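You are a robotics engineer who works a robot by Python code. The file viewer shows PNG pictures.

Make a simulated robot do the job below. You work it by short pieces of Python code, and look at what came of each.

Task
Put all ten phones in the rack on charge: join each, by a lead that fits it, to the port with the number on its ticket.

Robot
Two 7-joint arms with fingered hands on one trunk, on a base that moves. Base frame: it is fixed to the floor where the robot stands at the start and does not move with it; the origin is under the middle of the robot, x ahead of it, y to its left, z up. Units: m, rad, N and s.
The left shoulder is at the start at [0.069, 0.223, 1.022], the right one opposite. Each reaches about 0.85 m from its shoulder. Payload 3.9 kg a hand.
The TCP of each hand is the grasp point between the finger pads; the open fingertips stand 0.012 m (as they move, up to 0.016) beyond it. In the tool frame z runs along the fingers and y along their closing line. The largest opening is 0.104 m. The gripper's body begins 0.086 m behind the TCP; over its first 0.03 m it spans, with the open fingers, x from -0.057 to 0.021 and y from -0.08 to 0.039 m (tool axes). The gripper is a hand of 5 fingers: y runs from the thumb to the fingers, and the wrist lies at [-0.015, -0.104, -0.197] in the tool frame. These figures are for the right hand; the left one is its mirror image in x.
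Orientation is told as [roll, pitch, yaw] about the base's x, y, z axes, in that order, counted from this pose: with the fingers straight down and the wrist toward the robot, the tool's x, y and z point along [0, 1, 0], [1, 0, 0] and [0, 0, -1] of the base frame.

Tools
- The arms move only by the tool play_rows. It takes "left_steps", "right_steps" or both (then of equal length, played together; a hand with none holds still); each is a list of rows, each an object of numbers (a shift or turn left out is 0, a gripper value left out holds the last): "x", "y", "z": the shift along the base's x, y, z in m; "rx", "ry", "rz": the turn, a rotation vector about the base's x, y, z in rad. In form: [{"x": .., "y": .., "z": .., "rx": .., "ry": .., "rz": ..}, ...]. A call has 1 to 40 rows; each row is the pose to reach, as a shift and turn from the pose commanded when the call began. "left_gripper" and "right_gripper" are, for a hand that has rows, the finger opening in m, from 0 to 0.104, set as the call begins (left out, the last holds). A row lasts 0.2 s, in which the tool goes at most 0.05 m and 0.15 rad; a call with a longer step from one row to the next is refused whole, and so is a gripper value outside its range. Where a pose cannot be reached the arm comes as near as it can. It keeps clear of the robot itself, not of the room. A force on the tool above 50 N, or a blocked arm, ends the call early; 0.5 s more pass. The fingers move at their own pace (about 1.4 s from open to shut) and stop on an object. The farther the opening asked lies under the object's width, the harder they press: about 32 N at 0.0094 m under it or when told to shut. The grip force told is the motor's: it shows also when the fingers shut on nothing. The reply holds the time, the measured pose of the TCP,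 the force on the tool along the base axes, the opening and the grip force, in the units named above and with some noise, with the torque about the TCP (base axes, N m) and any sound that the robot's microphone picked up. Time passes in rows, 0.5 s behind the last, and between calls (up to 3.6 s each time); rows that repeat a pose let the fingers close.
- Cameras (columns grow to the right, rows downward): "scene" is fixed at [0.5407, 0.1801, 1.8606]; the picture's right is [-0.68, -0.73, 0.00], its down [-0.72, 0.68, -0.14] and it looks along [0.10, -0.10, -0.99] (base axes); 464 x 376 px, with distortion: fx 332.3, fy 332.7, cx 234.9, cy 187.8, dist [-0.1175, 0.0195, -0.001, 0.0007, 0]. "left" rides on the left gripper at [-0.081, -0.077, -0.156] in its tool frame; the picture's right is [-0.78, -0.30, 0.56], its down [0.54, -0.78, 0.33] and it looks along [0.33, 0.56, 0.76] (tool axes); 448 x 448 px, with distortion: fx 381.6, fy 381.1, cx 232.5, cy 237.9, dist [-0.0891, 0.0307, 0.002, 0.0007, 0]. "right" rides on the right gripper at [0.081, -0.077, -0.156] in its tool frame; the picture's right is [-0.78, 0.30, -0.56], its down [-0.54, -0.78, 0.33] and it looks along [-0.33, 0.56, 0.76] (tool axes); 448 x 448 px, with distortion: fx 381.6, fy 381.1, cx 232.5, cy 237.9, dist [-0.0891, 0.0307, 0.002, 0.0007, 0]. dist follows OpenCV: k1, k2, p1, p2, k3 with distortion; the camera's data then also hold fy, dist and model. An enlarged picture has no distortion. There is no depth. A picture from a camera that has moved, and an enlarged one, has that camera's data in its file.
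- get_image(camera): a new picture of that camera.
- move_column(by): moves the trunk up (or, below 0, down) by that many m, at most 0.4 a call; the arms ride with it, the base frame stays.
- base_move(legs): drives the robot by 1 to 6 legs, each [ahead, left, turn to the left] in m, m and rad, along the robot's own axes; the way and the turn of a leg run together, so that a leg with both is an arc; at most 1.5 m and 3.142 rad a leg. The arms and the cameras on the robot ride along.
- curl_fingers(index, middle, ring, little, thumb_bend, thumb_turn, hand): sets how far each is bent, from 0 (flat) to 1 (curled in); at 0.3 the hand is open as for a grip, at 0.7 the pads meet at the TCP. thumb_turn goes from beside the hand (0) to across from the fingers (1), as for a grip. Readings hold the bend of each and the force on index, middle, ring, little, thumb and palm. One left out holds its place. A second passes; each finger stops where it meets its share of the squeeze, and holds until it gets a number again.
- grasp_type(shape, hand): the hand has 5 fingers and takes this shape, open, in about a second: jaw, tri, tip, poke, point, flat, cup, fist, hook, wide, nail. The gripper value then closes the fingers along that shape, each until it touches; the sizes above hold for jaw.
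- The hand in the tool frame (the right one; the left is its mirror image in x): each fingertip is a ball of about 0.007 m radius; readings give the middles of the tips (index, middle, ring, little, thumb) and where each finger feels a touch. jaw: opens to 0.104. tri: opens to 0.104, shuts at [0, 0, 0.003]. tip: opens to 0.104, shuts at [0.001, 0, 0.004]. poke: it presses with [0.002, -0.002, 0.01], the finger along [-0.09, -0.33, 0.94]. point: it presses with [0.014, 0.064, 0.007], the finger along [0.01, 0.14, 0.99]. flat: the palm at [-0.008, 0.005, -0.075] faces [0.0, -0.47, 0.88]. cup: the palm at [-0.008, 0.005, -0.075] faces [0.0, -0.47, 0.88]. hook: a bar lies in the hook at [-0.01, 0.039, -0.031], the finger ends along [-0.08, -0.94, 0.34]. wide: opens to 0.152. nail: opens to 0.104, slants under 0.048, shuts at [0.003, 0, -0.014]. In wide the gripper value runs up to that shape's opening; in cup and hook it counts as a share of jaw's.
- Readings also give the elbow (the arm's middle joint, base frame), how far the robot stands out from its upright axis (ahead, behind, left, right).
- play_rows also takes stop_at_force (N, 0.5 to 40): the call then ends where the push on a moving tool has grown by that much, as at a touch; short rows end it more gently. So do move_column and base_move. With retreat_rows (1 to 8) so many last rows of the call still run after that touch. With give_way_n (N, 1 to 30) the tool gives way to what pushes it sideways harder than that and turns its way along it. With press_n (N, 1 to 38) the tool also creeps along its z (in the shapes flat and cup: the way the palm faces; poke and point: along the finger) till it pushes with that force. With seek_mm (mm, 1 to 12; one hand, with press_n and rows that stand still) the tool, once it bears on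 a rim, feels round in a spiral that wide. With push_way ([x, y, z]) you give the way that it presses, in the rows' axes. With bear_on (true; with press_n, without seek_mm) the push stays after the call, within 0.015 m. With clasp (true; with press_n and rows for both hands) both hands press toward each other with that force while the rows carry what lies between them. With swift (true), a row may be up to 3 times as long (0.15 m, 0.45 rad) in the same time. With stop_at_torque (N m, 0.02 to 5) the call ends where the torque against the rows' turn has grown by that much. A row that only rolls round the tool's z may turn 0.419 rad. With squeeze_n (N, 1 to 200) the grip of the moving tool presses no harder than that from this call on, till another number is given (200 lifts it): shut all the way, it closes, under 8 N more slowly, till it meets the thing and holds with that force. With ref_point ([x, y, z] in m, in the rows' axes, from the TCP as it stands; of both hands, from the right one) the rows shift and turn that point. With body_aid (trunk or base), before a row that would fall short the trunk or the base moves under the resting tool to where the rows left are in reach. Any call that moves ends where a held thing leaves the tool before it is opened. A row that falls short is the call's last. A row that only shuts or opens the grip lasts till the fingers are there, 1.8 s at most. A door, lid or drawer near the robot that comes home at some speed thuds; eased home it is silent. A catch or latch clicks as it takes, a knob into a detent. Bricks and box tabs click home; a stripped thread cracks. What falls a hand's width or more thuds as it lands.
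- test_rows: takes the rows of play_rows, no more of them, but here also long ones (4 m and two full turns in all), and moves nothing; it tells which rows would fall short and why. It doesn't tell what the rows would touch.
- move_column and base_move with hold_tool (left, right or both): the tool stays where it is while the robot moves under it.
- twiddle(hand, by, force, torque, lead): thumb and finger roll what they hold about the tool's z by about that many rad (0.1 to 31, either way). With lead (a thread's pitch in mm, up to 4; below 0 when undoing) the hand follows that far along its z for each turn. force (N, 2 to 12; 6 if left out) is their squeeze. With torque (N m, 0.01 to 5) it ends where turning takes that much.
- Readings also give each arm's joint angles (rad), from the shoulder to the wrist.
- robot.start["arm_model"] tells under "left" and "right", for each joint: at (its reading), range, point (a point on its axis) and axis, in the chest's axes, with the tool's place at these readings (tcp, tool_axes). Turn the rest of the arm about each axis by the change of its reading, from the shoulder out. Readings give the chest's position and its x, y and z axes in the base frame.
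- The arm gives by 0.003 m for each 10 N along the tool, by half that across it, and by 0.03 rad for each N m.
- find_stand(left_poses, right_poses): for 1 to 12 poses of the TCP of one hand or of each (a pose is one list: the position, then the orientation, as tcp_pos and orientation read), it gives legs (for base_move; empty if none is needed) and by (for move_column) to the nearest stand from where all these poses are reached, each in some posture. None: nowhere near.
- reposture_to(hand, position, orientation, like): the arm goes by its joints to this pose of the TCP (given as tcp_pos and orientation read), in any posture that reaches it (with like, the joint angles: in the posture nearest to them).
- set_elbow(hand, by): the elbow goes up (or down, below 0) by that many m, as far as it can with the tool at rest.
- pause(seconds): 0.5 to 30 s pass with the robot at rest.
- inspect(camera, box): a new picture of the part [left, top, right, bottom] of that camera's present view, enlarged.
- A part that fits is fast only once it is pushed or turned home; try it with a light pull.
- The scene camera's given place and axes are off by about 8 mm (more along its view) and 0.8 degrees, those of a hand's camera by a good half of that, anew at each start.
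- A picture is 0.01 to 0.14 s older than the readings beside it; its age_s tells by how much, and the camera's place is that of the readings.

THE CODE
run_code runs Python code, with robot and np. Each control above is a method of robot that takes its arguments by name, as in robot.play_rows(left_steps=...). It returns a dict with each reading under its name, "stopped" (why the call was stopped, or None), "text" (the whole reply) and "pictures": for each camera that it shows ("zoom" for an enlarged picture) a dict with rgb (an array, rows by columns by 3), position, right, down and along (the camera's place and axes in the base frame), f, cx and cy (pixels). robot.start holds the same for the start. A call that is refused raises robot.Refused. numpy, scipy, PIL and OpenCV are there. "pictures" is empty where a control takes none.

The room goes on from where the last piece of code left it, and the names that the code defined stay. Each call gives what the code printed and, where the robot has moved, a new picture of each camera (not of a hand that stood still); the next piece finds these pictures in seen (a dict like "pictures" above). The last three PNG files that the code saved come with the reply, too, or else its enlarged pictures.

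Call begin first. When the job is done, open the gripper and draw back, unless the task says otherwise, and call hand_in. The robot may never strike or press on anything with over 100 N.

Request:
begin()

```text
The code runs in /workdir/runs/start0.
time_s: 0.0
left_tcp_pos: [0.3962, 0.3556, 1.1628]
left_orientation: [-0.001, 0.001, 0.002]
left_contact_force: [-0.1, 0.7, 0.3]
left_torque: [-0.01, -0.02, 0.01]
left_finger_gap: 0.1037
left_grip_force: 0.0
left_shape: jaw
left_bend: [0.3, 0.3, 0.3, 0.3, 0.3, 0.97]
left_finger forces: [0.1, 0.0, 0.1, 0.0, 0.0, 0.0]
left_fingertips: [[-0.0066, 0.0581, 0.0034], [0.0105, 0.0593, 0.0043], [0.0274, 0.0609, 0.0005], [0.043, 0.0569, -0.0191], [-0.0004, -0.0586, 0.0007]]
left_joint angles: [0.319, 2.121, 0.635, 1.77, 2.033, -1.508, 0.494]
left_elbow: [0.0681, 0.4981, 1.2023]
right_tcp_pos: [0.4359, -0.0216, 1.2274]
right_orientation: [0.0, 0.003, 0.0]
right_contact_force: [-0.2, -0.2, -0.7]
right_torque: [-0.01, 0.01, 0.02]
right_finger_gap: 0.1037
right_grip_force: 0.0
right_shape: jaw
right_bend: [0.3, 0.3, 0.3, 0.3, 0.3, 0.97]
right_finger forces: [0.1, 0.0, 0.1, 0.0, 0.0, 0.1]
right_fingertips: [[0.0056, 0.058, 0.0028], [-0.0108, 0.0591, 0.0037], [-0.0278, 0.0586, 0.0005], [-0.0424, 0.0566, -0.0183], [-0.0005, -0.0588, 0.0014]]
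right_joint angles: [2.532, 0.241, -1.196, 1.363, -1.545, 1.983, -1.993]
right_elbow: [0.2996, -0.2825, 1.2466]
trunk travel left (down, up): [-0.15, 0.241]
robot x, y, heading: [-0.0012, -0.0018, 0.0]
stands out: [0.512, 0.432, 0.576, 0.357]
chest position: [0.0309, 0.0018, 1.0295]
chest axes: [[0.9784, -0.0003, -0.2068], [0.0, 1.0, -0.0015], [0.2068, 0.0015, 0.9784]]
at 0 s; pictures: scene, right, left
```

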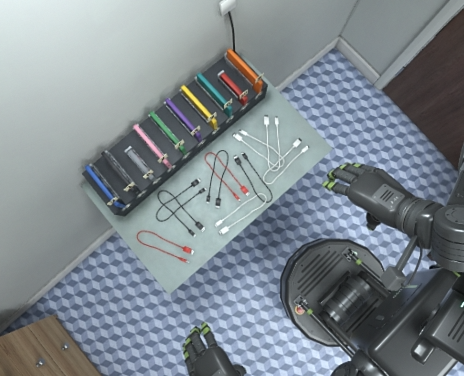

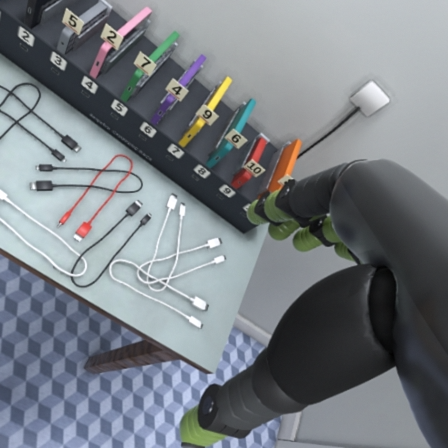

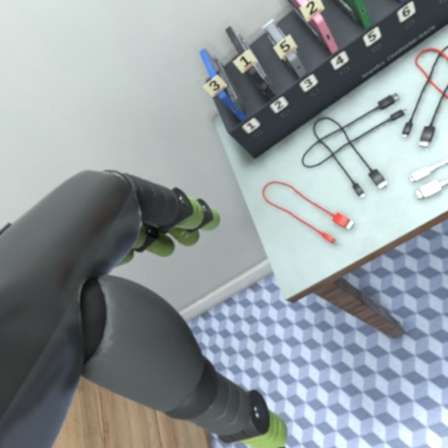

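```python
import numpy as np, cv2, time, json
from PIL import Image
st=robot.start
print(st.keys())
for k,v in st['pictures'].items():
    print(k,{a:(b if a!='rgb' else b.shape) for a,b in v.items()})
print(st['arm_model'])
r=robot.inspect(camera='scene',box=[70,40,340,300])
print(r['text'])
print({a:(b if a!='rgb' else b.shape) for a,b in r['pictures']['zoom'].items()})
r=robot.inspect(camera='right',box=[0,0,300,300])
r=robot.inspect(camera='left',box=[190,0,448,258])
```

```text
dict_keys(['stopped', 'text', 'time_s', 'left_tcp_pos', 'left_orientation', 'left_contact_force', 'left_torque', 'left_finger_gap', 'left_grip_force', 'left_shape', 'left_bend', 'left_finger forces', 'left_fingertips', 'left_joint angles', 'left_elbow', 'right_tcp_pos', 'right_orientation', 'right_contact_force', 'right_torque', 'right_finger_gap', 'right_grip_force', 'right_shape', 'right_bend', 'right_finger forces', 'right_fingertips', 'right_joint angles', 'right_elbow', 'trunk travel left (down, up)', 'robot x, y, heading', 'stands out', 'chest position', 'chest axes', 'pictures', 'arm_model'])
scene {'position': array([0.5407, 0.1801, 1.8606]), 'right': array([-0.6818, -0.7316,  0.    ]), 'down': array([-0.7244,  0.6751, -0.1393]), 'along': array([ 0.1019, -0.095 , -0.9902]), 'f': 332.3, 'cx': 234.9, 'cy': 187.8, 'fy': 332.7, 'dist': array([-0.1175,  0.0195, -0.001 ,  0.0007,  0.    ]), 'model': 'radial', 'age_s': 0.102, 'rgb': (376, 464, 3)}
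right {'position': array([0.3577, 0.0601, 1.3823]), 'right': array([ 0.2987, -0.7747,  0.5573]), 'down': array([-0.7767, -0.5366, -0.3298]), 'along': array([ 0.5545, -0.3344, -0.762 ]), 'f': 381.6, 'cx': 232.5, 'cy': 237.9, 'fy': 381.1, 'dist': array([-0.0891,  0.0307,  0.002 ,  0.0007,  0.    ]), 'model': 'radial', 'age_s': 0.092, 'rgb': (448, 448, 3)}
left {'position': array([0.3185, 0.2747, 1.3178]), 'right': array([-0.2959, -0.7777, -0.5547]), 'down': array([-0.7775,  0.5334, -0.333 ]), 'along': array([ 0.5548,  0.3328, -0.7626]), 'f': 381.6, 'cx': 232.5, 'cy': 237.9, 'fy': 381.1, 'dist': array([-0.0891,  0.0307,  0.002 ,  0.0007,  0.    ]), 'model': 'radial', 'age_s': 0.098, 'rgb': (448, 448, 3)}
{'left': {'at': [0.31992, 2.1204, 0.63547, 1.76889, 2.03366, -1.50866, 0.4934], 'range': [[-1.15192, 2.96706], [-0.40143, 2.56563], [-2.56563, 2.56563], [0.03491, 2.51327], [-2.86234, 2.86234], [-2.00713, 2.00713], [-3.00197, 3.00197]], 'point': [[0.0388, 0.152, 0.0007], [0.0388, 0.2215, 0.0008], [0.0225, 0.3052, 0.0496], [-0.0032, 0.4943, 0.1783], [0.0564, 0.4641, 0.251], [0.1849, 0.3669, 0.3788], [0.2263, 0.367, 0.3427]], 'axis': [[0.0003, -1.0, -0.0015], [0.9489, -0.0002, 0.3155], [0.1651, -0.8519, -0.4969], [0.7796, 0.4213, -0.4634], [-0.6248, 0.4726, -0.6215], [-0.3097, -0.8807, -0.3583], [-0.7541, -0.002, 0.6567]], 'slides': [False, False, False, False, False, False, False], 'tcp': [0.3279, 0.3524, 0.2075], 'tool_axes': [[-0.0015, 1.0, 0.0013], [0.9783, 0.0012, 0.207], [0.207, 0.0016, -0.9783]]}, 'right': {'at': [2.53265, 0.23998, -1.19625, 1.36293, -1.54409, 1.98287, -1.99264], 'range': [[-1.15192, 2.96706], [-0.40143, 2.56563], [-2.56563, 2.56563], [0.03491, 2.51327], [-2.86234, 2.86234], [-2.00713, 2.00713], [-3.00197, 3.00197]], 'point': [[0.0389, -0.1551, 0.0002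], [0.0389, -0.2246, 0.0001], [0.0934, -0.2481, 0.0784], [0.2172, -0.2848, 0.269], [0.2234, -0.2124, 0.336], [0.2119, -0.0408, 0.4487], [0.2533, -0.0407, 0.4125]], 'axis': [[0.0003, -1.0, -0.0015], [0.8208, 0.0011, -0.5712], [0.5549, -0.2388, 0.7969], [-0.8135, -0.3563, 0.4597], [-0.0559, 0.8347, 0.5479], [-0.6004, 0.4104, -0.6864], [0.7534, 0.0022, -0.6576]], 'slides': [False, False, False, False, False, False, False], 'tcp': [0.3547, -0.0253, 0.2772], 'tool_axes': [[-0.0011, 1.0, 0.0022], [0.9786, 0.0006, 0.2059], [0.2059, 0.0024, -0.9786]]}}
1.39 times; it has an f, cx and cy of its own
{'position': array([0.5407, 0.1801, 1.8606]), 'right': array([-0.6818, -0.7316,  0.    ]), 'down': array([-0.7244,  0.6751, -0.1393]), 'along': array([ 0.1019, -0.095 , -0.9902]), 'f': 462.5, 'cx': 277.5, 'cy': 216.7, 'age_s': 0.102, 'rgb': (380, 464, 3)}
at 0 s; pictures: 002_zoom.png, 003_zoom.png, 004_zoom.png
```

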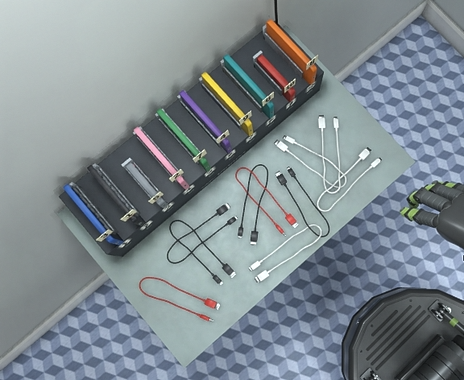

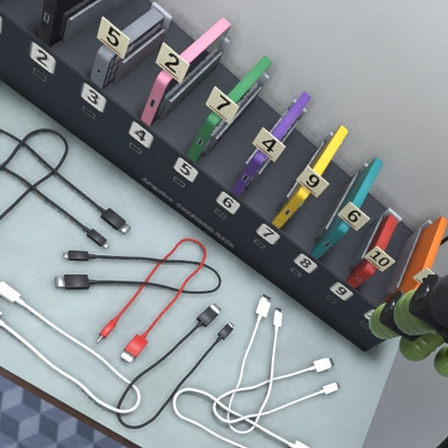

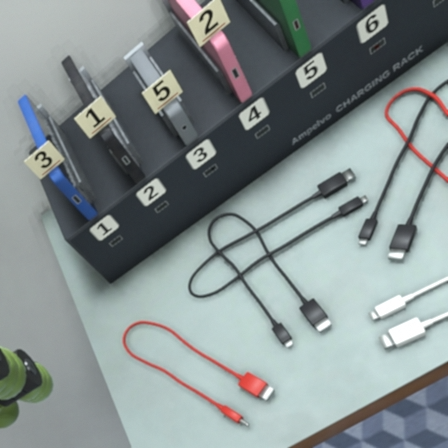

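```python
def zoom(cam,box):
    r=robot.inspect(camera=cam,box=[int(b) for b in box])
    return r['pictures']['zoom']
def tile(ims,name,cols=2,scale=1.0):
    ims=[i['rgb'] if isinstance(i,dict) else i for i in ims]
    h=max(i.shape[0] for i in ims); w=max(i.shape[1] for i in ims)
    rows=(len(ims)+cols-1)//cols
    out=np.zeros((rows*h,cols*w,3),np.uint8)
    for k,i in enumerate(ims):
        out[(k//cols)*h:(k//cols)*h+i.shape[0],(k%cols)*w:(k%cols)*w+i.shape[1]]=i
    if scale!=1: out=cv2.resize(out,None,fx=scale,fy=scale,interpolation=cv2.INTER_CUBIC)
    Image.fromarray(out).save(name)
Z0=[zoom('scene',b) for b in ([125,210,205,275],[145,170,225,245],[195,140,280,240],[225,105,320,190])]
tile(Z0,'a.png')
Z1=[zoom('left',b) for b in ([200,50,290,140],[260,10,350,100],[320,0,410,90],[310,160,400,250])]
tile(Z1,'b.png')
Z2=[zoom('right',b) for b in ([40,10,130,100],[110,50,200,140],[170,110,260,200],[220,130,310,220])]
tile(Z2,'c.png')
```

```text
at 0 s; pictures: a.png, b.png, c.png
```

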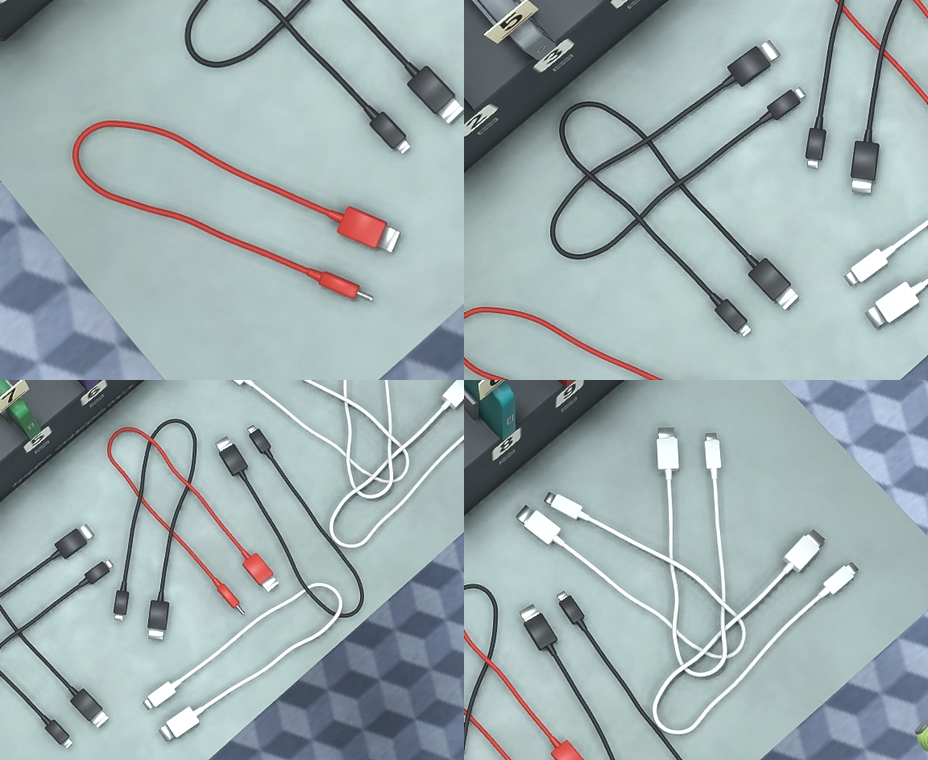

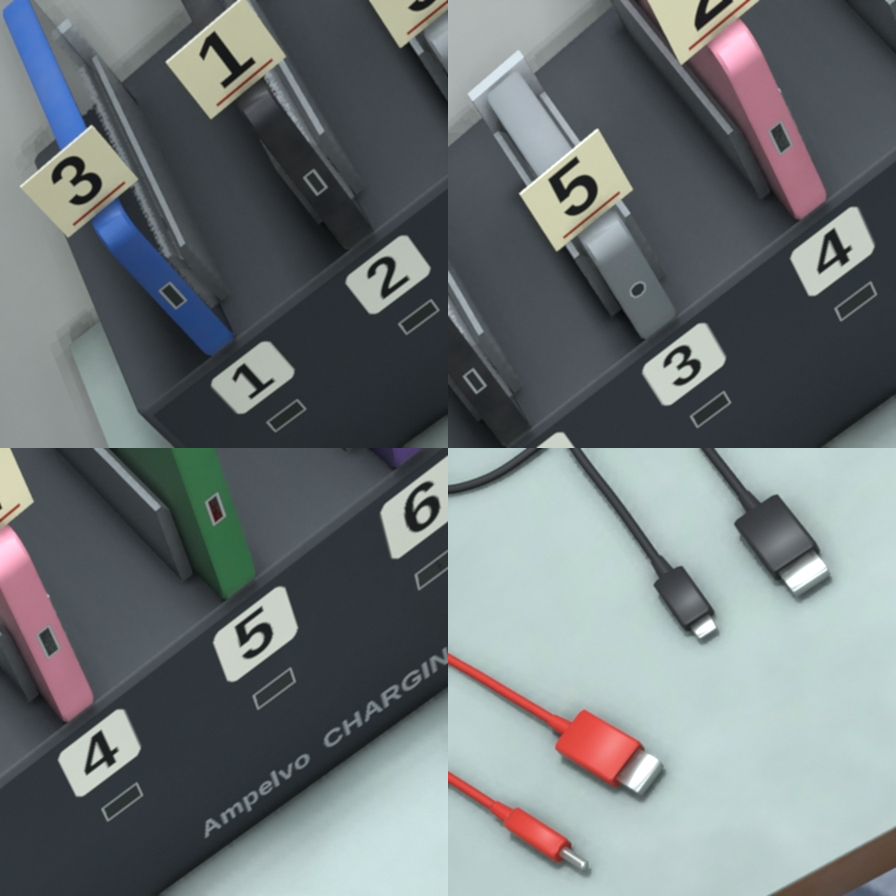

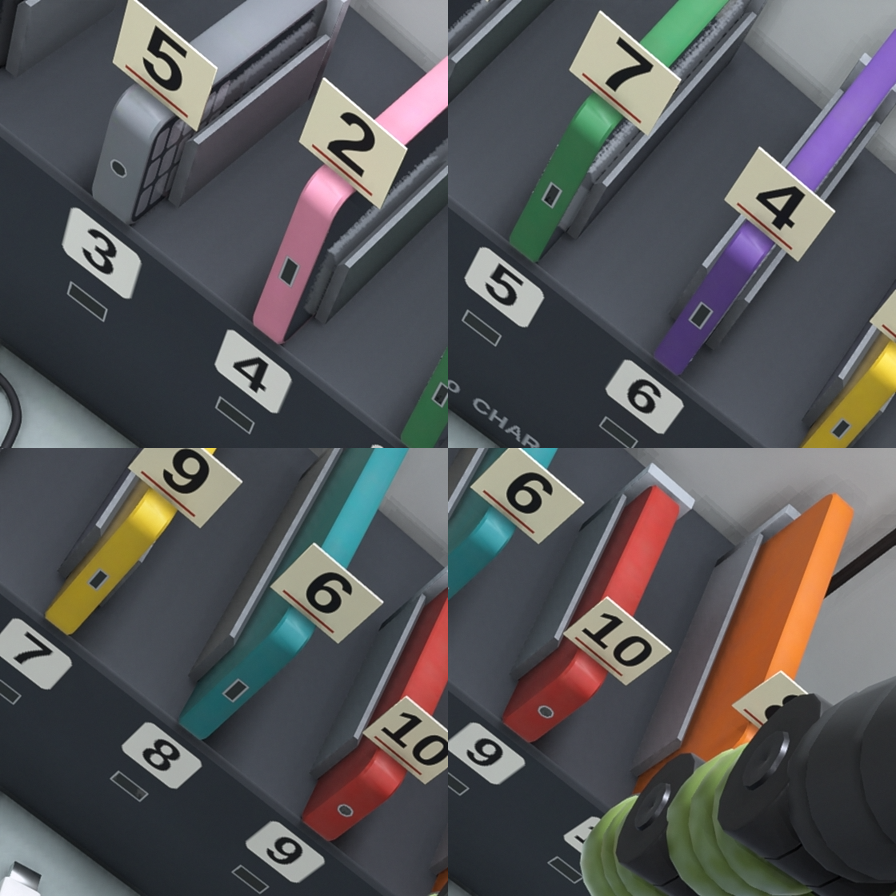

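```python
from scipy.spatial.transform import Rotation as Rot
from scipy.optimize import least_squares
np.set_printoptions(precision=4,suppress=True,linewidth=160)
R0=np.array([[0,1,0],[1,0,0],[0,0,-1.]]).T
def o2R(o): return Rot.from_euler('xyz',o).as_matrix()@R0
def R2o(R): return Rot.from_matrix(R@R0.T).as_euler('xyz')
def camR(c):
    R=np.array([c['right'],c['down'],c['along']],float).T
    u,s,vt=np.linalg.svd(R); return u@vt
def ray(c,uv):
    uv=np.array(uv,float).reshape(-1,1,2)
    K=np.array([[c['f'],0,c['cx']],[0,c.get('fy',c['f']),c['cy']],[0,0,1]])
    d=np.array(c.get('dist',np.zeros(5)),float)
    n=cv2.undistortPointsIter(uv,K,d,None,None,(cv2.TERM_CRITERIA_COUNT|cv2.TERM_CRITERIA_EPS,50,1e-10)).reshape(-1,2) if hasattr(cv2,'undistortPointsIter') else cv2.undistortPoints(uv,K,d).reshape(-1,2)
    v=np.c_[n,np.ones(len(n))]@camR(c).T
    v/=np.linalg.norm(v,axis=1)[:,None]
    return v[0] if len(v)==1 else v
def proj(c,P):
    P=np.array(P,float); one=P.ndim==1
    q=(P.reshape(-1,3)-c['position'])@camR(c)
    x=q[:,0]/q[:,2]; y=q[:,1]/q[:,2]
    if 'dist' in c:
        k1,k2,p1,p2,k3=c['dist']; r2=x*x+y*y; g=1+k1*r2+k2*r2*r2+k3*r2**3
        x,y=x*g+2*p1*x*y+p2*(r2+2*x*x), y*g+p1*(r2+2*y*y)+2*p2*x*y
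    o=np.c_[c['f']*x+c['cx'],c.get('fy',c['f'])*y+c['cy']]
    return o[0] if one else o
def tri(obs):
    A=np.zeros((3,3));b=np.zeros(3)
    for c,uv in obs:
        d=ray(c,uv);M=np.eye(3)-np.outer(d,d);A+=M;b+=M@c['position']
    P=np.linalg.solve(A,b)
    return P,[round(float(np.linalg.norm(np.cross(P-c['position'],ray(c,uv)))),4) for c,uv in obs]
def onz(c,uv,z):
    d=ray(c,uv); return c['position']+d*(z-c['position'][2])/d[2]
P0=st['pictures']
print(cv2.__version__)
print('port3',tri([(Z1[1],(710-448,409)),(Z2[0],(87,302))]))
print('port4',tri([(Z1[1],(855-448,301)),(Z2[0],(235,415))]))
print('port5',tri([(Z1[2],(274,689-448)),(Z2[1],(482-448,328))]))
print('ph3',tri([(Z1[1],(637-448,289)),(Z2[0],(118,168))]))
print('ph4',tri([(Z1[1],(780-448,137)),(Z2[0],(289,271))]))
print('ph5',tri([(Z1[2],(215,509-448)),(Z2[1],(551-448,195))]))
print('tick5',tri([(Z1[1],(577-448,187)),(Z2[0],(163,60))]))
print('redA',tri([(Z1[3],(600-448,746-448)),(Z0[0],(362,226))]))
print('blackA',tri([(Z1[3],(777-448,534-448)),(Z0[1],(768-464,276))]))
for n,uv in dict(fl=(170,294),fr=(332,149),bl=(82,187),br=(262,76)).items(): print(n,onz(P0['scene'],uv,0.85))
print('corner',tri([(P0['scene'],(170,294)),(P0['left'],(287,299))]),tri([(P0['scene'],(332,149)),(P0['right'],(214,372))]))
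```

```text
4.12.0
port3 (array([0.8549, 0.2447, 0.8081]), [0.0002, 0.0002])
port4 (array([0.8538, 0.1818, 0.8073]), [0.0003, 0.0003])
port5 (array([0.8527, 0.1187, 0.806 ]), [0.0005, 0.0005])
ph3 (array([0.8498, 0.2447, 0.8802]), [0.0004, 0.0004])
ph4 (array([0.8481, 0.1818, 0.893 ]), [0.0005, 0.0005])
ph5 (array([0.8467, 0.1191, 0.8921]), [0.0005, 0.0005])
tick5 (array([0.8589, 0.2437, 0.9231]), [0.001, 0.001])
redA (array([0.6087, 0.3229, 0.8001]), [0.0001, 0.0001])
blackA (array([0.6414, 0.2443, 0.7949]), [0.0006, 0.0006])
fl [0.5427 0.4436 0.85  ]
fr [ 0.526  -0.2253  0.85  ]
bl [0.9753 0.4345 0.85  ]
br [ 0.854  -0.2328  0.85  ]
corner (array([0.5431, 0.455 , 0.7982]), [0.002, 0.002]) (array([ 0.5244, -0.243 ,  0.8128]), [0.0028, 0.0028])
at 0 s; pictures: none, as the robot has not moved
```

```python
LOG=[]
def upd(r):
    global S
    S=r; return r
def brief(r,h=None):
    for s in ([h] if h else ['left','right']):
        print(s,'p',np.array(r[s+'_tcp_pos']),'o',np.array(r[s+'_orientation']),'F',r[s+'_contact_force'],'T',r[s+'_torque'],'gap',r[s+'_finger_gap'],'grip',r[s+'_grip_force'],'ff',r[s+'_finger forces'])
    if r['stopped']: print('STOPPED',r['stopped'])
r=upd(robot.grasp_type(shape='nail',hand='right'))
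print(r['text'])
r=upd(robot.grasp_type(shape='tip',hand='left'))
print(r['left_fingertips'],r['left_bend'])
for g in (0.048,0.03,0.015,0.0):
    r=upd(robot.play_rows(left_steps=[{}]*3,right_steps=[{}]*3,left_gripper=g,right_gripper=g))
    print(g,'L',r['left_fingertips'],r['left_bend'],r['left_finger_gap'])
    print(g,'R',r['right_fingertips'],r['right_bend'],r['right_finger_gap'])
print(r['text'])
print(r['pictures'].keys())
```

```text
time_s: 0.9
left_tcp_pos: [0.3959, 0.3553, 1.1624]
left_orientation: [-0.001, 0.002, 0.002]
left_contact_force: [-0.6, 0.4, 0.1]
left_torque: [0.02, 0.03, 0.02]
left_finger_gap: 0.1037
left_grip_force: 0.2
left_shape: jaw
left_bend: [0.3, 0.3, 0.3, 0.3, 0.3, 0.97]
left_finger forces: [0.1, 0.0, 0.0, 0.0, 0.0, 0.0]
left_fingertips: [[-0.0066, 0.0581, 0.0034], [0.0105, 0.0593, 0.0043], [0.0274, 0.0609, 0.0005], [0.043, 0.0569, -0.0191], [-0.0004, -0.0586, 0.0007]]
left_joint angles: [0.319, 2.121, 0.635, 1.77, 2.035, -1.508, 0.494]
left_elbow: [0.0681, 0.4981, 1.2023]
right_tcp_pos: [0.4357, -0.0219, 1.2275]
right_orientation: [-0.002, 0.005, 0.0]
right_contact_force: [0.1, -0.5, 0.5]
right_torque: [-0.02, 0.01, 0.0]
right_finger_gap: 0.103
right_grip_force: 0.1
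right_shape: nail
right_bend: [0.31, 0.9, 0.93, 0.92, 0.3, 0.97]
right_finger forces: [0.0, 0.1, 0.1, 0.1, 0.0, 0.1]
right_fingertips: [[0.0012, 0.0579, 0.0023], [-0.0092, -0.0025, -0.0428], [-0.0251, -0.0068, -0.0521], [-0.0369, -0.0072, -0.0561], [-0.0005, -0.0588, 0.0014]]
right_joint angles: [2.532, 0.239, -1.197, 1.361, -1.543, 1.984, -1.993]
right_elbow: [0.2996, -0.2825, 1.2466]
trunk travel left (down, up): [-0.15, 0.241]
robot x, y, heading: [-0.0012, -0.0018, 0.0]
stands out: [0.503, 0.432, 0.576, 0.356]
chest position: [0.0309, 0.0018, 1.0295]
chest axes: [[0.9784, -0.0003, -0.2067], [0.0, 1.0, -0.0015], [0.2067, 0.0015, 0.9784]]
[[-0.0011, 0.0575, 0.0029], [0.0094, -0.0032, -0.0436], [0.025, -0.0079, -0.0519], [0.0365, -0.0082, -0.0544], [-0.0004, -0.0586, 0.0007]] [0.31, 0.9, 0.93, 0.92, 0.3, 0.97]
0.048 L [[0.0001, 0.031, 0.0037], [0.0085, -0.0043, -0.0473], [0.0256, -0.0076, -0.055], [0.0369, -0.0078, -0.0618], [0.0006, -0.0323, 0.003]] [0.51, 0.93, 0.95, 0.96, 0.52, 1.0] 0.0479
0.048 R [[0.0008, 0.0314, -0.014], [-0.0088, -0.0039, -0.0471], [-0.0253, -0.0065, -0.0544], [-0.0364, -0.0085, -0.0621], [0.0009, -0.031, -0.0133]] [0.6, 0.93, 0.95, 0.96, 0.39, 1.0] 0.0477
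0.03 L [[0.0008, 0.0221, 0.0032], [0.0085, -0.0043, -0.0473], [0.0247, -0.0073, -0.0563], [0.0369, -0.0078, -0.0618], [-0.0002, -0.0222, 0.0032]] [0.57, 0.93, 0.95, 0.96, 0.59, 1.0] 0.027
0.03 R [[0.0025, 0.0208, -0.0136], [-0.0088, -0.0039, -0.0471], [-0.0253, -0.0065, -0.0544], [-0.0364, -0.0085, -0.0621], [0.0012, -0.0221, -0.0146]] [0.71, 0.93, 0.95, 0.96, 0.5, 1.0] 0.0293
0.015 L [[-0.0021, 0.0145, 0.0049], [0.0085, -0.0043, -0.0473], [0.0253, -0.0066, -0.0552], [0.0355, -0.0084, -0.0616], [0.0007, -0.0148, 0.0027]] [0.64, 0.93, 0.95, 0.96, 0.66, 1.0] 0.0103
0.015 R [[0.003, 0.0144, -0.0147], [-0.0092, -0.0033, -0.0483], [-0.0253, -0.0065, -0.0544], [-0.0364, -0.0085, -0.0621], [0.0026, -0.0146, -0.0156]] [0.73, 0.93, 0.95, 0.96, 0.5, 1.0] 0.0149
0.0 L [[-0.0053, -0.015, -0.005], [0.0092, 0.0001, -0.0544], [0.0245, -0.0054, -0.0642], [0.0367, -0.0061, -0.0693], [0.0057, 0.0116, -0.006]] [0.77, 0.97, 1.0, 1.0, 0.81, 1.0] 0.0007
0.0 R [[0.0045, 0.0029, -0.0139], [-0.0092, -0.004, -0.0509], [-0.0258, -0.0076, -0.0591], [-0.036, -0.0086, -0.0653], [0.0021, -0.006, -0.0163]] [0.77, 0.96, 0.98, 0.99, 0.51, 1.0] 0.0001
time_s: 9.6
left_tcp_pos: [0.3959, 0.3544, 1.1633]
left_orientation: [-0.001, 0.002, 0.002]
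left_contact_force: [0.3, 0.3, 0.1]
left_mean force: [-0.05, 0.16, 0.14]
left_torque: [-0.01, -0.01, -0.01]
left_finger_gap: 0.0007
left_grip_force: 31.7
left_shape: tip
left_bend: [0.77, 0.97, 1.0, 1.0, 0.81, 1.0]
left_finger forces: [0.0, 0.1, 0.0, 0.1, 0.0, 0.1]
left_fingertips: [[-0.0053, -0.015, -0.005], [0.0092, 0.0001, -0.0544], [0.0245, -0.0054, -0.0642], [0.0367, -0.0061, -0.0693], [0.0057, 0.0116, -0.006]]
left_joint angles: [0.321, 2.124, 0.637, 1.768, 2.039, -1.511, 0.496]
left_elbow: [0.0644, 0.497, 1.2033]
right_tcp_pos: [0.4354, -0.0221, 1.227]
right_orientation: [-0.002, 0.005, 0.0]
right_contact_force: [-0.9, 0.1, 0.9]
right_mean force: [0.0, -0.03, 0.15]
right_torque: [0.0, 0.0, -0.05]
right_finger_gap: 0.0001
right_grip_force: 31.9
right_shape: nail
right_bend: [0.77, 0.96, 0.98, 0.99, 0.51, 1.0]
right_finger forces: [0.0, 0.0, 0.0, 0.0, 0.0, 0.0]
right_fingertips: [[0.0045, 0.0029, -0.0139], [-0.0092, -0.004, -0.0509], [-0.0258, -0.0076, -0.0591], [-0.036, -0.0086, -0.0653], [0.0021, -0.006, -0.0163]]
right_joint angles: [2.534, 0.241, -1.196, 1.361, -1.543, 1.986, -1.995]
right_elbow: [0.2986, -0.2836, 1.2483]
left joints allow a turn about the tool's z of: [1.745, -1.571]
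right joints allow a turn about the tool's z of: [0.873, -1.047]
trunk travel left (down, up): [-0.15, 0.241]
robot x, y, heading: [-0.0012, -0.0018, 0.0]
stands out: [0.484, 0.432, 0.576, 0.357]
chest position: [0.0309, 0.0018, 1.0295]
chest axes: [[0.9784, -0.0003, -0.2067], [0.0, 1.0, -0.0015], [0.2067, 0.0015, 0.9784]]
dict_keys([])
at 10 s; pictures: scene, right, left
```

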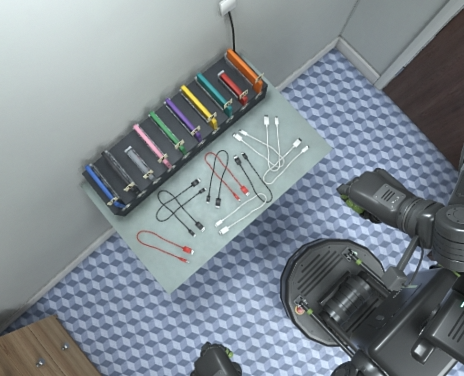

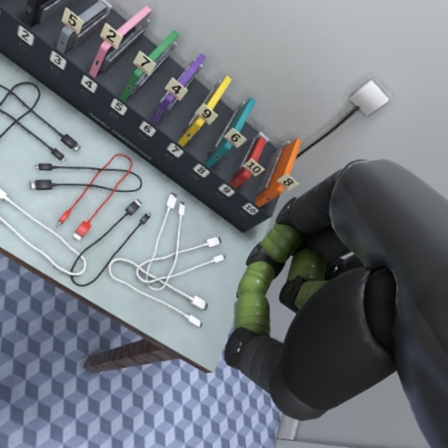

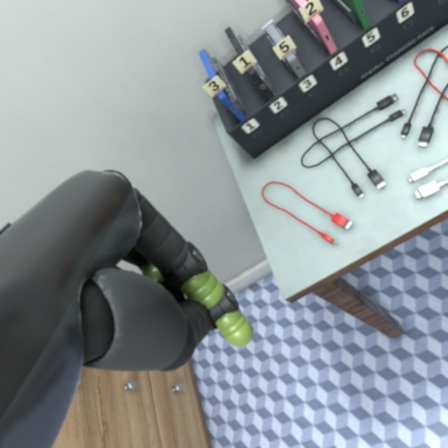

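```python
r=upd(robot.play_rows(left_steps=[{}]*3,right_steps=[{}]*3,left_gripper=0.03,right_gripper=0.02))
print(r['left_fingertips'],r['right_fingertips'])
AM=st['arm_model']
def chest(r=None):
    r=r or S
    return np.array(r['chest position']),np.array(r['chest axes']).T
def rodr(a,t):
    K=np.array([[0,-a[2],a[1]],[a[2],0,-a[0]],[-a[1],a[0],0]])
    return np.eye(3)+np.sin(t)*K+(1-np.cos(t))*K@K
AMn={h:dict(at=np.array(AM[h]['at']),rng=np.array(AM[h]['range']),pt=np.array(AM[h]['point']),ax=np.array(AM[h]['axis'])/np.linalg.norm(AM[h]['axis'],axis=1)[:,None],tcp=np.array(AM[h]['tcp']),R=np.array(AM[h]['tool_axes']).T) for h in AM}
def fk(h,q,ch=None,full=False):
    m=AMn[h]; cp,cR=ch if ch is not None else chest()
    R=cR.copy(); t=cp.copy(); pts=[];axs=[]
    for i in range(7):
        pts.append(R@m['pt'][i]+t); axs.append(R@m['ax'][i])
        Ri=rodr(m['ax'][i],q[i]-m['at'][i])
        t=t+R@(m['pt'][i]-Ri@m['pt'][i]); R=R@Ri
    p=R@m['tcp']+t; Rt=R@m['R']
    return (p,Rt,np.array(pts),np.array(axs)) if full else (p,Rt)
for h in ('left','right'):
    p,R,pts,axs=fk(h,S[h+'_joint angles'],full=True)
    print(h,p,R2o(R),S[h+'_tcp_pos'],S[h+'_orientation']);print(pts);print('in tool',(pts[4:]-p)@R, axs[4:]@R)
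    q=np.zeros(7); print('zero',fk(h,q,full=True))
# noise
A=[]
for i in range(6):
    r=upd(robot.pause(seconds=0.5)); A.append(np.r_[r['right_tcp_pos'],r['right_orientation'],r['right_joint angles'],r['robot x, y, heading']])
print(np.array(A)); 
```

```text
[[-0.001, 0.0221, 0.0041], [0.0092, -0.0024, -0.0468], [0.025, -0.007, -0.0558], [0.0366, -0.0084, -0.0627], [-0.0003, -0.0238, 0.0029]] [[0.0029, 0.0175, -0.0147], [-0.0075, -0.0045, -0.0486], [-0.0246, -0.0082, -0.056], [-0.0361, -0.0082, -0.0623], [0.0015, -0.0181, -0.0154]]
left [0.3935 0.353  1.1653] [-0.0015  0.0015  0.0015] [0.3959, 0.3544, 1.1633] [-0.001, 0.002, 0.002]
[[0.069  0.1538 1.0219]
 [0.069  0.2233 1.0219]
 [0.0631 0.3069 1.0732]
 [0.0643 0.4957 1.2049]
 [0.1375 0.4654 1.2638]
 [0.2894 0.3681 1.3626]
 [0.3223 0.3681 1.3186]]
in tool [[ 0.1126 -0.256  -0.0983]
 [ 0.0149 -0.1044 -0.1972]
 [ 0.0149 -0.0714 -0.1533]] [[ 0.4751 -0.737   0.4806]
 [-0.8795 -0.3801  0.2864]
 [-0.     -0.6018 -0.7986]]
zero (array([-0.1403,  0.2082,  0.1971]), array([[ 0.0002,  0.6578, -0.7531],
       [ 1.    , -0.0002,  0.0001],
       [-0.    , -0.7531, -0.6578]]), array([[ 0.069 ,  0.1538,  1.0219],
       [ 0.069 ,  0.2233,  1.0219],
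       [ 0.0487,  0.2233,  0.9258],
       [ 0.0212,  0.2233,  0.6973],
       [-0.0182,  0.2232,  0.6067],
       [-0.0605,  0.2232,  0.4055],
       [-0.0718,  0.2232,  0.3517]]), array([[-0.    , -1.    , -0.    ],
       [ 0.9786, -0.    , -0.2057],
       [ 0.2057,  0.    ,  0.9786],
       [-0.0001, -1.    ,  0.0001],
       [ 0.2056,  0.0001,  0.9786],
       [-0.0002, -1.    ,  0.    ],
       [ 0.2056,  0.    ,  0.9786]]))
right [ 0.4349 -0.0244  1.2281] [-0.0005  0.0023 -0.0004] [0.4354, -0.0221, 1.227] [-0.002, 0.005, 0.0]
[[ 0.069  -0.1533  1.0219]
 [ 0.069  -0.2228  1.0219]
 [ 0.1384 -0.2463  1.0874]
 [ 0.2987 -0.283   1.2485]
 [ 0.3187 -0.2107  1.3128]
 [ 0.3309 -0.0392  1.4256]
 [ 0.3639 -0.0392  1.3816]]
in tool [[-0.1864 -0.1164 -0.0844]
 [-0.015  -0.1044 -0.1973]
 [-0.015  -0.0714 -0.1533]] [[ 0.8339  0.0581 -0.5489]
 [ 0.4117 -0.7278  0.5485]
 [-0.0001  0.6019  0.7986]]
zero (array([-0.1404, -0.2078,  0.1969]), array([[-0.0001,  0.6578, -0.7532],
       [ 1.    ,  0.0002,  0.0001],
       [ 0.0002, -0.7532, -0.6578]]), array([[ 0.069 , -0.1533,  1.0219],
       [ 0.069 , -0.2228,  1.0219],
       [ 0.0488, -0.2229,  0.9257],
       [ 0.0212, -0.2229,  0.6972],
       [-0.0183, -0.2228,  0.6066],
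       [-0.0606, -0.2228,  0.4054],
       [-0.0719, -0.2228,  0.3515]]), array([[-0.    , -1.    , -0.    ],
       [-0.9786, -0.    ,  0.2058],
       [-0.2058, -0.0001, -0.9786],
       [ 0.    , -1.    ,  0.0001],
       [-0.2057, -0.    , -0.9786],
       [ 0.    , -1.    , -0.0001],
       [-0.2056,  0.0001, -0.9786]]))
[[ 0.4354 -0.0221  1.227  -0.002   0.005   0.      2.534   0.241  -1.196   1.361  -1.543   1.986  -1.995  -0.0012 -0.0018  0.    ]
 [ 0.4354 -0.0221  1.227  -0.002   0.005   0.      2.534   0.241  -1.196   1.361  -1.543   1.986  -1.995  -0.0012 -0.0018  0.    ]
 [ 0.4354 -0.0221  1.227  -0.002   0.005   0.      2.534   0.241  -1.196   1.361  -1.543   1.986  -1.995  -0.0012 -0.0018  0.    ]
 [ 0.4354 -0.0221  1.227  -0.002   0.005   0.      2.534   0.241  -1.196   1.361  -1.543   1.986  -1.995  -0.0012 -0.0018  0.    ]
 [ 0.4354 -0.0221  1.227  -0.002   0.005   0.      2.534   0.241  -1.196   1.361  -1.543   1.986  -1.995  -0.0012 -0.0018  0.    ]
 [ 0.4354 -0.0221  1.227  -0.002   0.005   0.      2.534   0.241  -1.196   1.361  -1.543   1.986  -1.995  -0.0012 -0.0018  0.    ]]
at 14 s; pictures: scene, right, left
```

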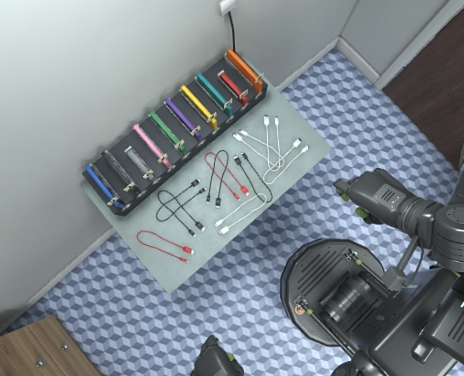

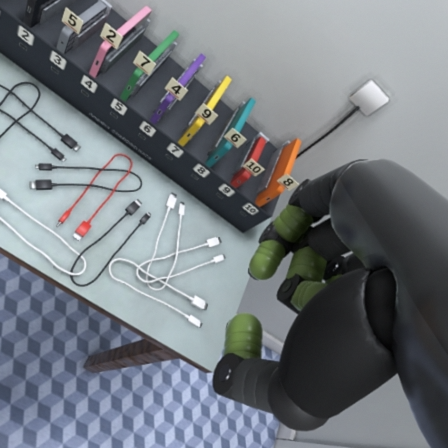

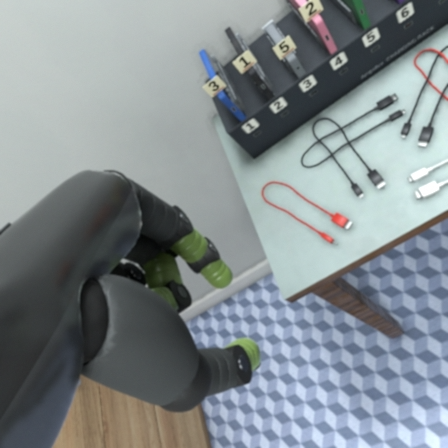

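```python
def pose(h,r=None):
    r=r or S
    return np.array(r[h+'_tcp_pos']),o2R(r[h+'_orientation'])
def Q(h): return np.array(S[h+'_joint angles'])
def logR(R): return Rot.from_matrix(R).as_rotvec()
def expR(v): return Rot.from_rotvec(v).as_matrix()
def Rx(a): return expR([a,0,0])
def Ry(a): return expR([0,a,0])
def Rz(a): return expR([0,0,a])
def unit(v): v=np.array(v,float); return v/np.linalg.norm(v)
# nominal camera mounts
MNT={}
for h in ('left','right'):
    p,R=pose(h,st); c=P0[h]
    MNT[h]=(R.T@(c['position']-p),R.T@camR(c)); print(h,MNT[h])
def ik(h,p,R,q0,ch=None,it=60,center=0.0):
    m=AMn[h]; q=np.array(q0,float); lo,hi=m['rng'][:,0]+0.05,m['rng'][:,1]-0.05; mid=(lo+hi)/2
    for k in range(it):
        pp,RR,pts,axs=fk(h,q,ch,True)
        e=np.r_[p-pp,0.3*logR(R@RR.T)]
        J=np.r_[np.cross(axs,pp-pts).T,0.3*axs.T]
        if np.linalg.norm(e)<2e-4 and (center==0 or k>it//2): break
        u=(q-mid)/((hi-lo)/2)
        w=1/(1+30*np.clip(abs(u)-0.8,0,1)**2*25)
        Jp=(w[:,None]*J.T)@np.linalg.inv(J@(w[:,None]*J.T)+1e-4*np.eye(6))
        dq=Jp@e
        if center and k<=it//2: dq+=(np.eye(7)-Jp@J)@(-center*u**5)
        n=np.abs(dq).max()
        if n>0.3: dq*=0.3/n
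        q=np.clip(q+dq,lo,hi)
    pp,RR=fk(h,q,ch)
    return q,np.linalg.norm(np.r_[p-pp,0.3*logR(R@RR.T)])
def margin(h,q):
    m=AMn[h]['rng']; return float(np.minimum(q-m[:,0],m[:,1]-q).min())
def path(p0,R0_,p1,R1,dp=0.035,dr=0.11,rv=None):
    rv=logR(R1@R0_.T) if rv is None else np.array(rv)
    n=int(max(1,np.ceil(np.linalg.norm(p1-p0)/dp),np.ceil(np.linalg.norm(rv)/dr)))
    return [(p0+(p1-p0)*k/n,expR(rv*k/n)@R0_) for k in range(1,n+1)]
def torows(p0,R0_,poses):
    rows=[]
    for p,R in poses:
        d=p-p0; v=logR(R@R0_.T)
        rows.append(dict(x=float(d[0]),y=float(d[1]),z=float(d[2]),rx=float(v[0]),ry=float(v[1]),rz=float(v[2])))
    return rows
def follow(h,poses,hold=1,grip=None,**kw):
    poses=list(poses)+[poses[-1]]*hold
    r=None
    while poses:
        p0,R0_=pose(h); n=0
        while n<min(40,len(poses)) and np.linalg.norm(logR(poses[n][1]@R0_.T))<2.6: n+=1
        a={h+'_steps':torows(p0,R0_,poses[:n])}
        if grip is not None: a[h+'_gripper']=grip
        r=upd(robot.play_rows(**a,**kw)); grip=None
        if r['stopped']: print('STOPPED',h,r['stopped']); return r
        e=np.linalg.norm(pose(h)[0]-poses[n-1][0]); ea=np.linalg.norm(logR(pose(h)[1]@poses[n-1][1].T))
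        if (e>0.01 or ea>0.05) and 'press_n' not in kw: print('OFF',h,round(e,4),round(ea,3),extra(r)); return r
        poses=poses[n:]
    return r
def extra(r):
    keys=[k for k in st.keys()]
    return [l for l in r['text'].split('\n') if l.split(':')[0] not in keys and 'joints allow' not in l]
def goto(h,p,R=None,dp=0.035,dr=0.11,**kw):
    p0,R0_=pose(h); R=R0_ if R is None else R
    return follow(h,path(p0,R0_,np.array(p,float),R,dp,dr),**kw)
def lookpose(h,cpos,target,roll,uv=None):
    # tool pose so that the camera at cpos sees target at pixel uv
    if uv is None: uv=(150,170) if h=='right' else (310,170)
    d=unit([(uv[0]-232.5)/381.6,(uv[1]-237.9)/381.6,1]); w=unit(np.array(target)-cpos)
    def fr(a,b):
        x=unit(np.cross(b,a)); return np.array([x,np.cross(a,x),a]).T
    Rc=expR(w*roll)@fr(w,[0,0,-1.] if abs(w[2])<0.95 else [-1.,0,0])@fr(d,[0,1.,0]).T
    R=Rc@MNT[h][1].T
    return np.array(cpos)-R@MNT[h][0],R
def simpath(h,poses,q=None,ch=None):
    q=Q(h) if q is None else q; worst=0; mm=9; qs=[]
    for p,R in poses:
        q,e=ik(h,p,R,q,ch,it=12,center=0.05); worst=max(worst,e); mm=min(mm,margin(h,q)); qs.append(q)
    return qs,worst,mm
for roll in np.arange(-3,3.1,0.5):
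    p,R=lookpose('left',np.array([0.42,0.42,1.25]),[0.42,-0.02,1.28],roll)
    qs,w,mm=simpath('left',path(*pose('left'),p,R))
    print(roll,p,round(w,4),round(mm,2),qs[-1],np.linalg.norm(logR(R@pose('left')[1].T)).round(2))
```

```text
left (array([-0.0809, -0.078 , -0.1548]), array([[-0.7765,  0.5353,  0.3324],
       [-0.2969, -0.7762,  0.5562],
       [ 0.5558,  0.3332,  0.7616]]))
right (array([ 0.0817, -0.0787, -0.1547]), array([[-0.7747, -0.5366, -0.3344],
       [ 0.297 , -0.7757,  0.5568],
       [-0.5582,  0.3321,  0.7604]]))
-3.0 [0.3737 0.2486 1.3214] 0.0545 0.05 [-1.1019  1.7951  2.2578  1.7089  2.8123 -1.1787  2.952 ] 2.87
-2.5 [0.3508 0.2466 1.292 ] 0.099 0.05 [-1.1019  1.6563  2.0963  1.8328  2.8123 -1.1183  2.2924] 2.55
-2.0 [0.3449 0.2441 1.2552] 0.1384 0.05 [-1.089   1.6056  1.8788  1.8661  2.8123 -1.1297  1.5877] 2.25
-1.5 [0.3573 0.2417 1.2201] 0.1508 0.05 [-1.1019  1.6634  1.8073  1.7949  2.8123 -1.1658  0.9428] 2.0
-1.0 [0.3851 0.24   1.1952] 0.146 0.05 [-1.1019  1.7884  1.825   1.6465  2.8123 -1.2211  0.3931] 1.81
-0.5 [0.4214 0.2394 1.1867] 0.127 0.05 [-1.1019  1.9375  1.932   1.4714  2.8123 -1.2909 -0.0564] 1.71
0.0 [0.4574 0.2401 1.1966] 0.0987 0.05 [-1.1019  2.0869  2.0545  1.2914  2.8123 -1.3856 -0.4478] 1.72
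0.5 [0.4842 0.2419 1.2225] 0.0564 0.05 [-1.1019  2.214   2.1394  1.1164  2.8123 -1.4904 -0.8305] 1.83
1.0 [0.4953 0.2443 1.258 ] 0.0068 0.05 [-1.1019  2.2763  2.1812  1.0162  2.8123 -1.5507 -1.2251] 2.02
1.5 [0.488  0.2468 1.2945] 0.0002 0.09 [-1.0598  2.2685  2.2481  1.0457  2.7527 -1.5455 -1.6034] 2.28
2.0 [0.464  0.2487 1.3231] 0.0001 0.1 [-1.0283  2.1822  2.2602  1.1898  2.7577 -1.4707 -2.0068] 2.58
2.5 [0.4293 0.2497 1.3367] 0.0005 0.05 [-1.0343  2.0439  2.255   1.3953  2.8094 -1.3559 -2.4542] 2.9
3.0 [0.3922 0.2494 1.3319] 0.1157 0.05 [-0.8221  1.8504  1.9048  1.5822  2.8123 -1.2559  2.952 ] 3.05
at 14 s; pictures: none, as the robot has not moved
```

```python
r=upd(robot.move_column(by=0.15)); print(r['text'])
for n,uv in dict(cab1=(55,315),cab2=(103,372),wall1=(0,312),wall2=(110,232),wall3=(280,85),corner=(340,40),door=(375,92)).items():
    print(n,[onz(P0['scene'],uv,z) for z in (0,0.5,0.8)])
print('cab',tri([(P0['scene'],(41,363)),(P0['left'],(177,386))]),tri([(P0['scene'],(66,346)),(P0['left'],(177,386))]))
print('socket',tri([(P0['scene'],(228,5)),(P0['right'],(370,97))]))
```

```text
time_s: 16.4
left_tcp_pos: [0.3938, 0.3561, 1.313]
left_orientation: [0.003, -0.001, -0.001]
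left_contact_force: [0.3, -0.5, -0.3]
left_torque: [0.01, 0.0, 0.0]
left_finger_gap: 0.0294
left_grip_force: 0.0
left_shape: tip
left_bend: [0.58, 0.93, 0.95, 0.96, 0.59, 1.0]
left_finger forces: [0.0, 0.1, 0.1, 0.0, 0.1, 0.0]
left_fingertips: [[-0.001, 0.0221, 0.0041], [0.0092, -0.0024, -0.0468], [0.025, -0.007, -0.0558], [0.0366, -0.0084, -0.0627], [-0.0003, -0.0238, 0.0029]]
left_joint angles: [0.042, 2.22, 0.56, 1.691, 2.063, -1.351, 0.438]
left_elbow: [0.0344, 0.4753, 1.3904]
right_tcp_pos: [0.4358, -0.0225, 1.3761]
right_orientation: [0.001, 0.003, 0.0]
right_contact_force: [-0.7, -0.1, 0.3]
right_torque: [0.02, 0.01, 0.0]
right_finger_gap: 0.0196
right_grip_force: 0.1
right_shape: nail
right_bend: [0.72, 0.93, 0.95, 0.96, 0.5, 1.0]
right_finger forces: [0.0, 0.0, 0.1, 0.0, 0.1, 0.0]
right_fingertips: [[0.0029, 0.0175, -0.0147], [-0.0075, -0.0045, -0.0486], [-0.0246, -0.0082, -0.056], [-0.0361, -0.0082, -0.0623], [0.0015, -0.0181, -0.0154]]
right_joint angles: [2.321, 0.229, -1.271, 1.269, -1.595, 1.892, -2.091]
right_elbow: [0.2602, -0.2811, 1.4034]
trunk travel left (down, up): [-0.3, 0.091]
robot x, y, heading: [-0.0012, -0.0018, 0.0]
stands out: [0.496, 0.368, 0.558, 0.352]
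chest position: [-0.0197, 0.002, 1.1855]
chest axes: [[0.9995, -0.0001, -0.0325], [0.0, 1.0, -0.0016], [0.0325, 0.0016, 0.9995]]
cab1 [array([0.8949, 1.2426, 0.    ]), array([0.7997, 0.957 , 0.5   ]), array([0.7426, 0.7857, 0.8   ])]
cab2 [array([0.477 , 1.2399, 0.    ]), array([0.4941, 0.9551, 0.5   ]), array([0.5044, 0.7842, 0.8   ])]
wall1 [array([1.1299, 1.4982, 0.    ]), array([0.9715, 1.144 , 0.5   ]), array([0.8765, 0.9315, 0.8   ])]
wall2 [array([1.0295, 0.6912, 0.    ]), array([0.8981, 0.5538, 0.5   ]), array([0.8193, 0.4714, 0.8   ])]
wall3 [array([ 1.0023, -0.6192,  0.    ]), array([ 0.8783, -0.4044,  0.5   ]), array([ 0.8038, -0.2755,  0.8   ])]
corner [array([ 0.9661, -1.1148,  0.    ]), array([ 0.8518, -0.7668,  0.5   ]), array([ 0.7832, -0.558 ,  0.8   ])]
door [array([ 0.581 , -1.0217,  0.    ]), array([ 0.5702, -0.6987,  0.5   ]), array([ 0.5637, -0.505 ,  0.8   ])]
cab (array([0.759 , 1.3667, 0.0681]), [0.0662, 0.0662]) (array([0.7034, 1.1551, 0.2405]), [0.0076, 0.0076])
socket (array([ 0.9814, -0.2085,  1.1013]), [0.0023, 0.0023])
at 16 s; pictures: scene, right, left
```

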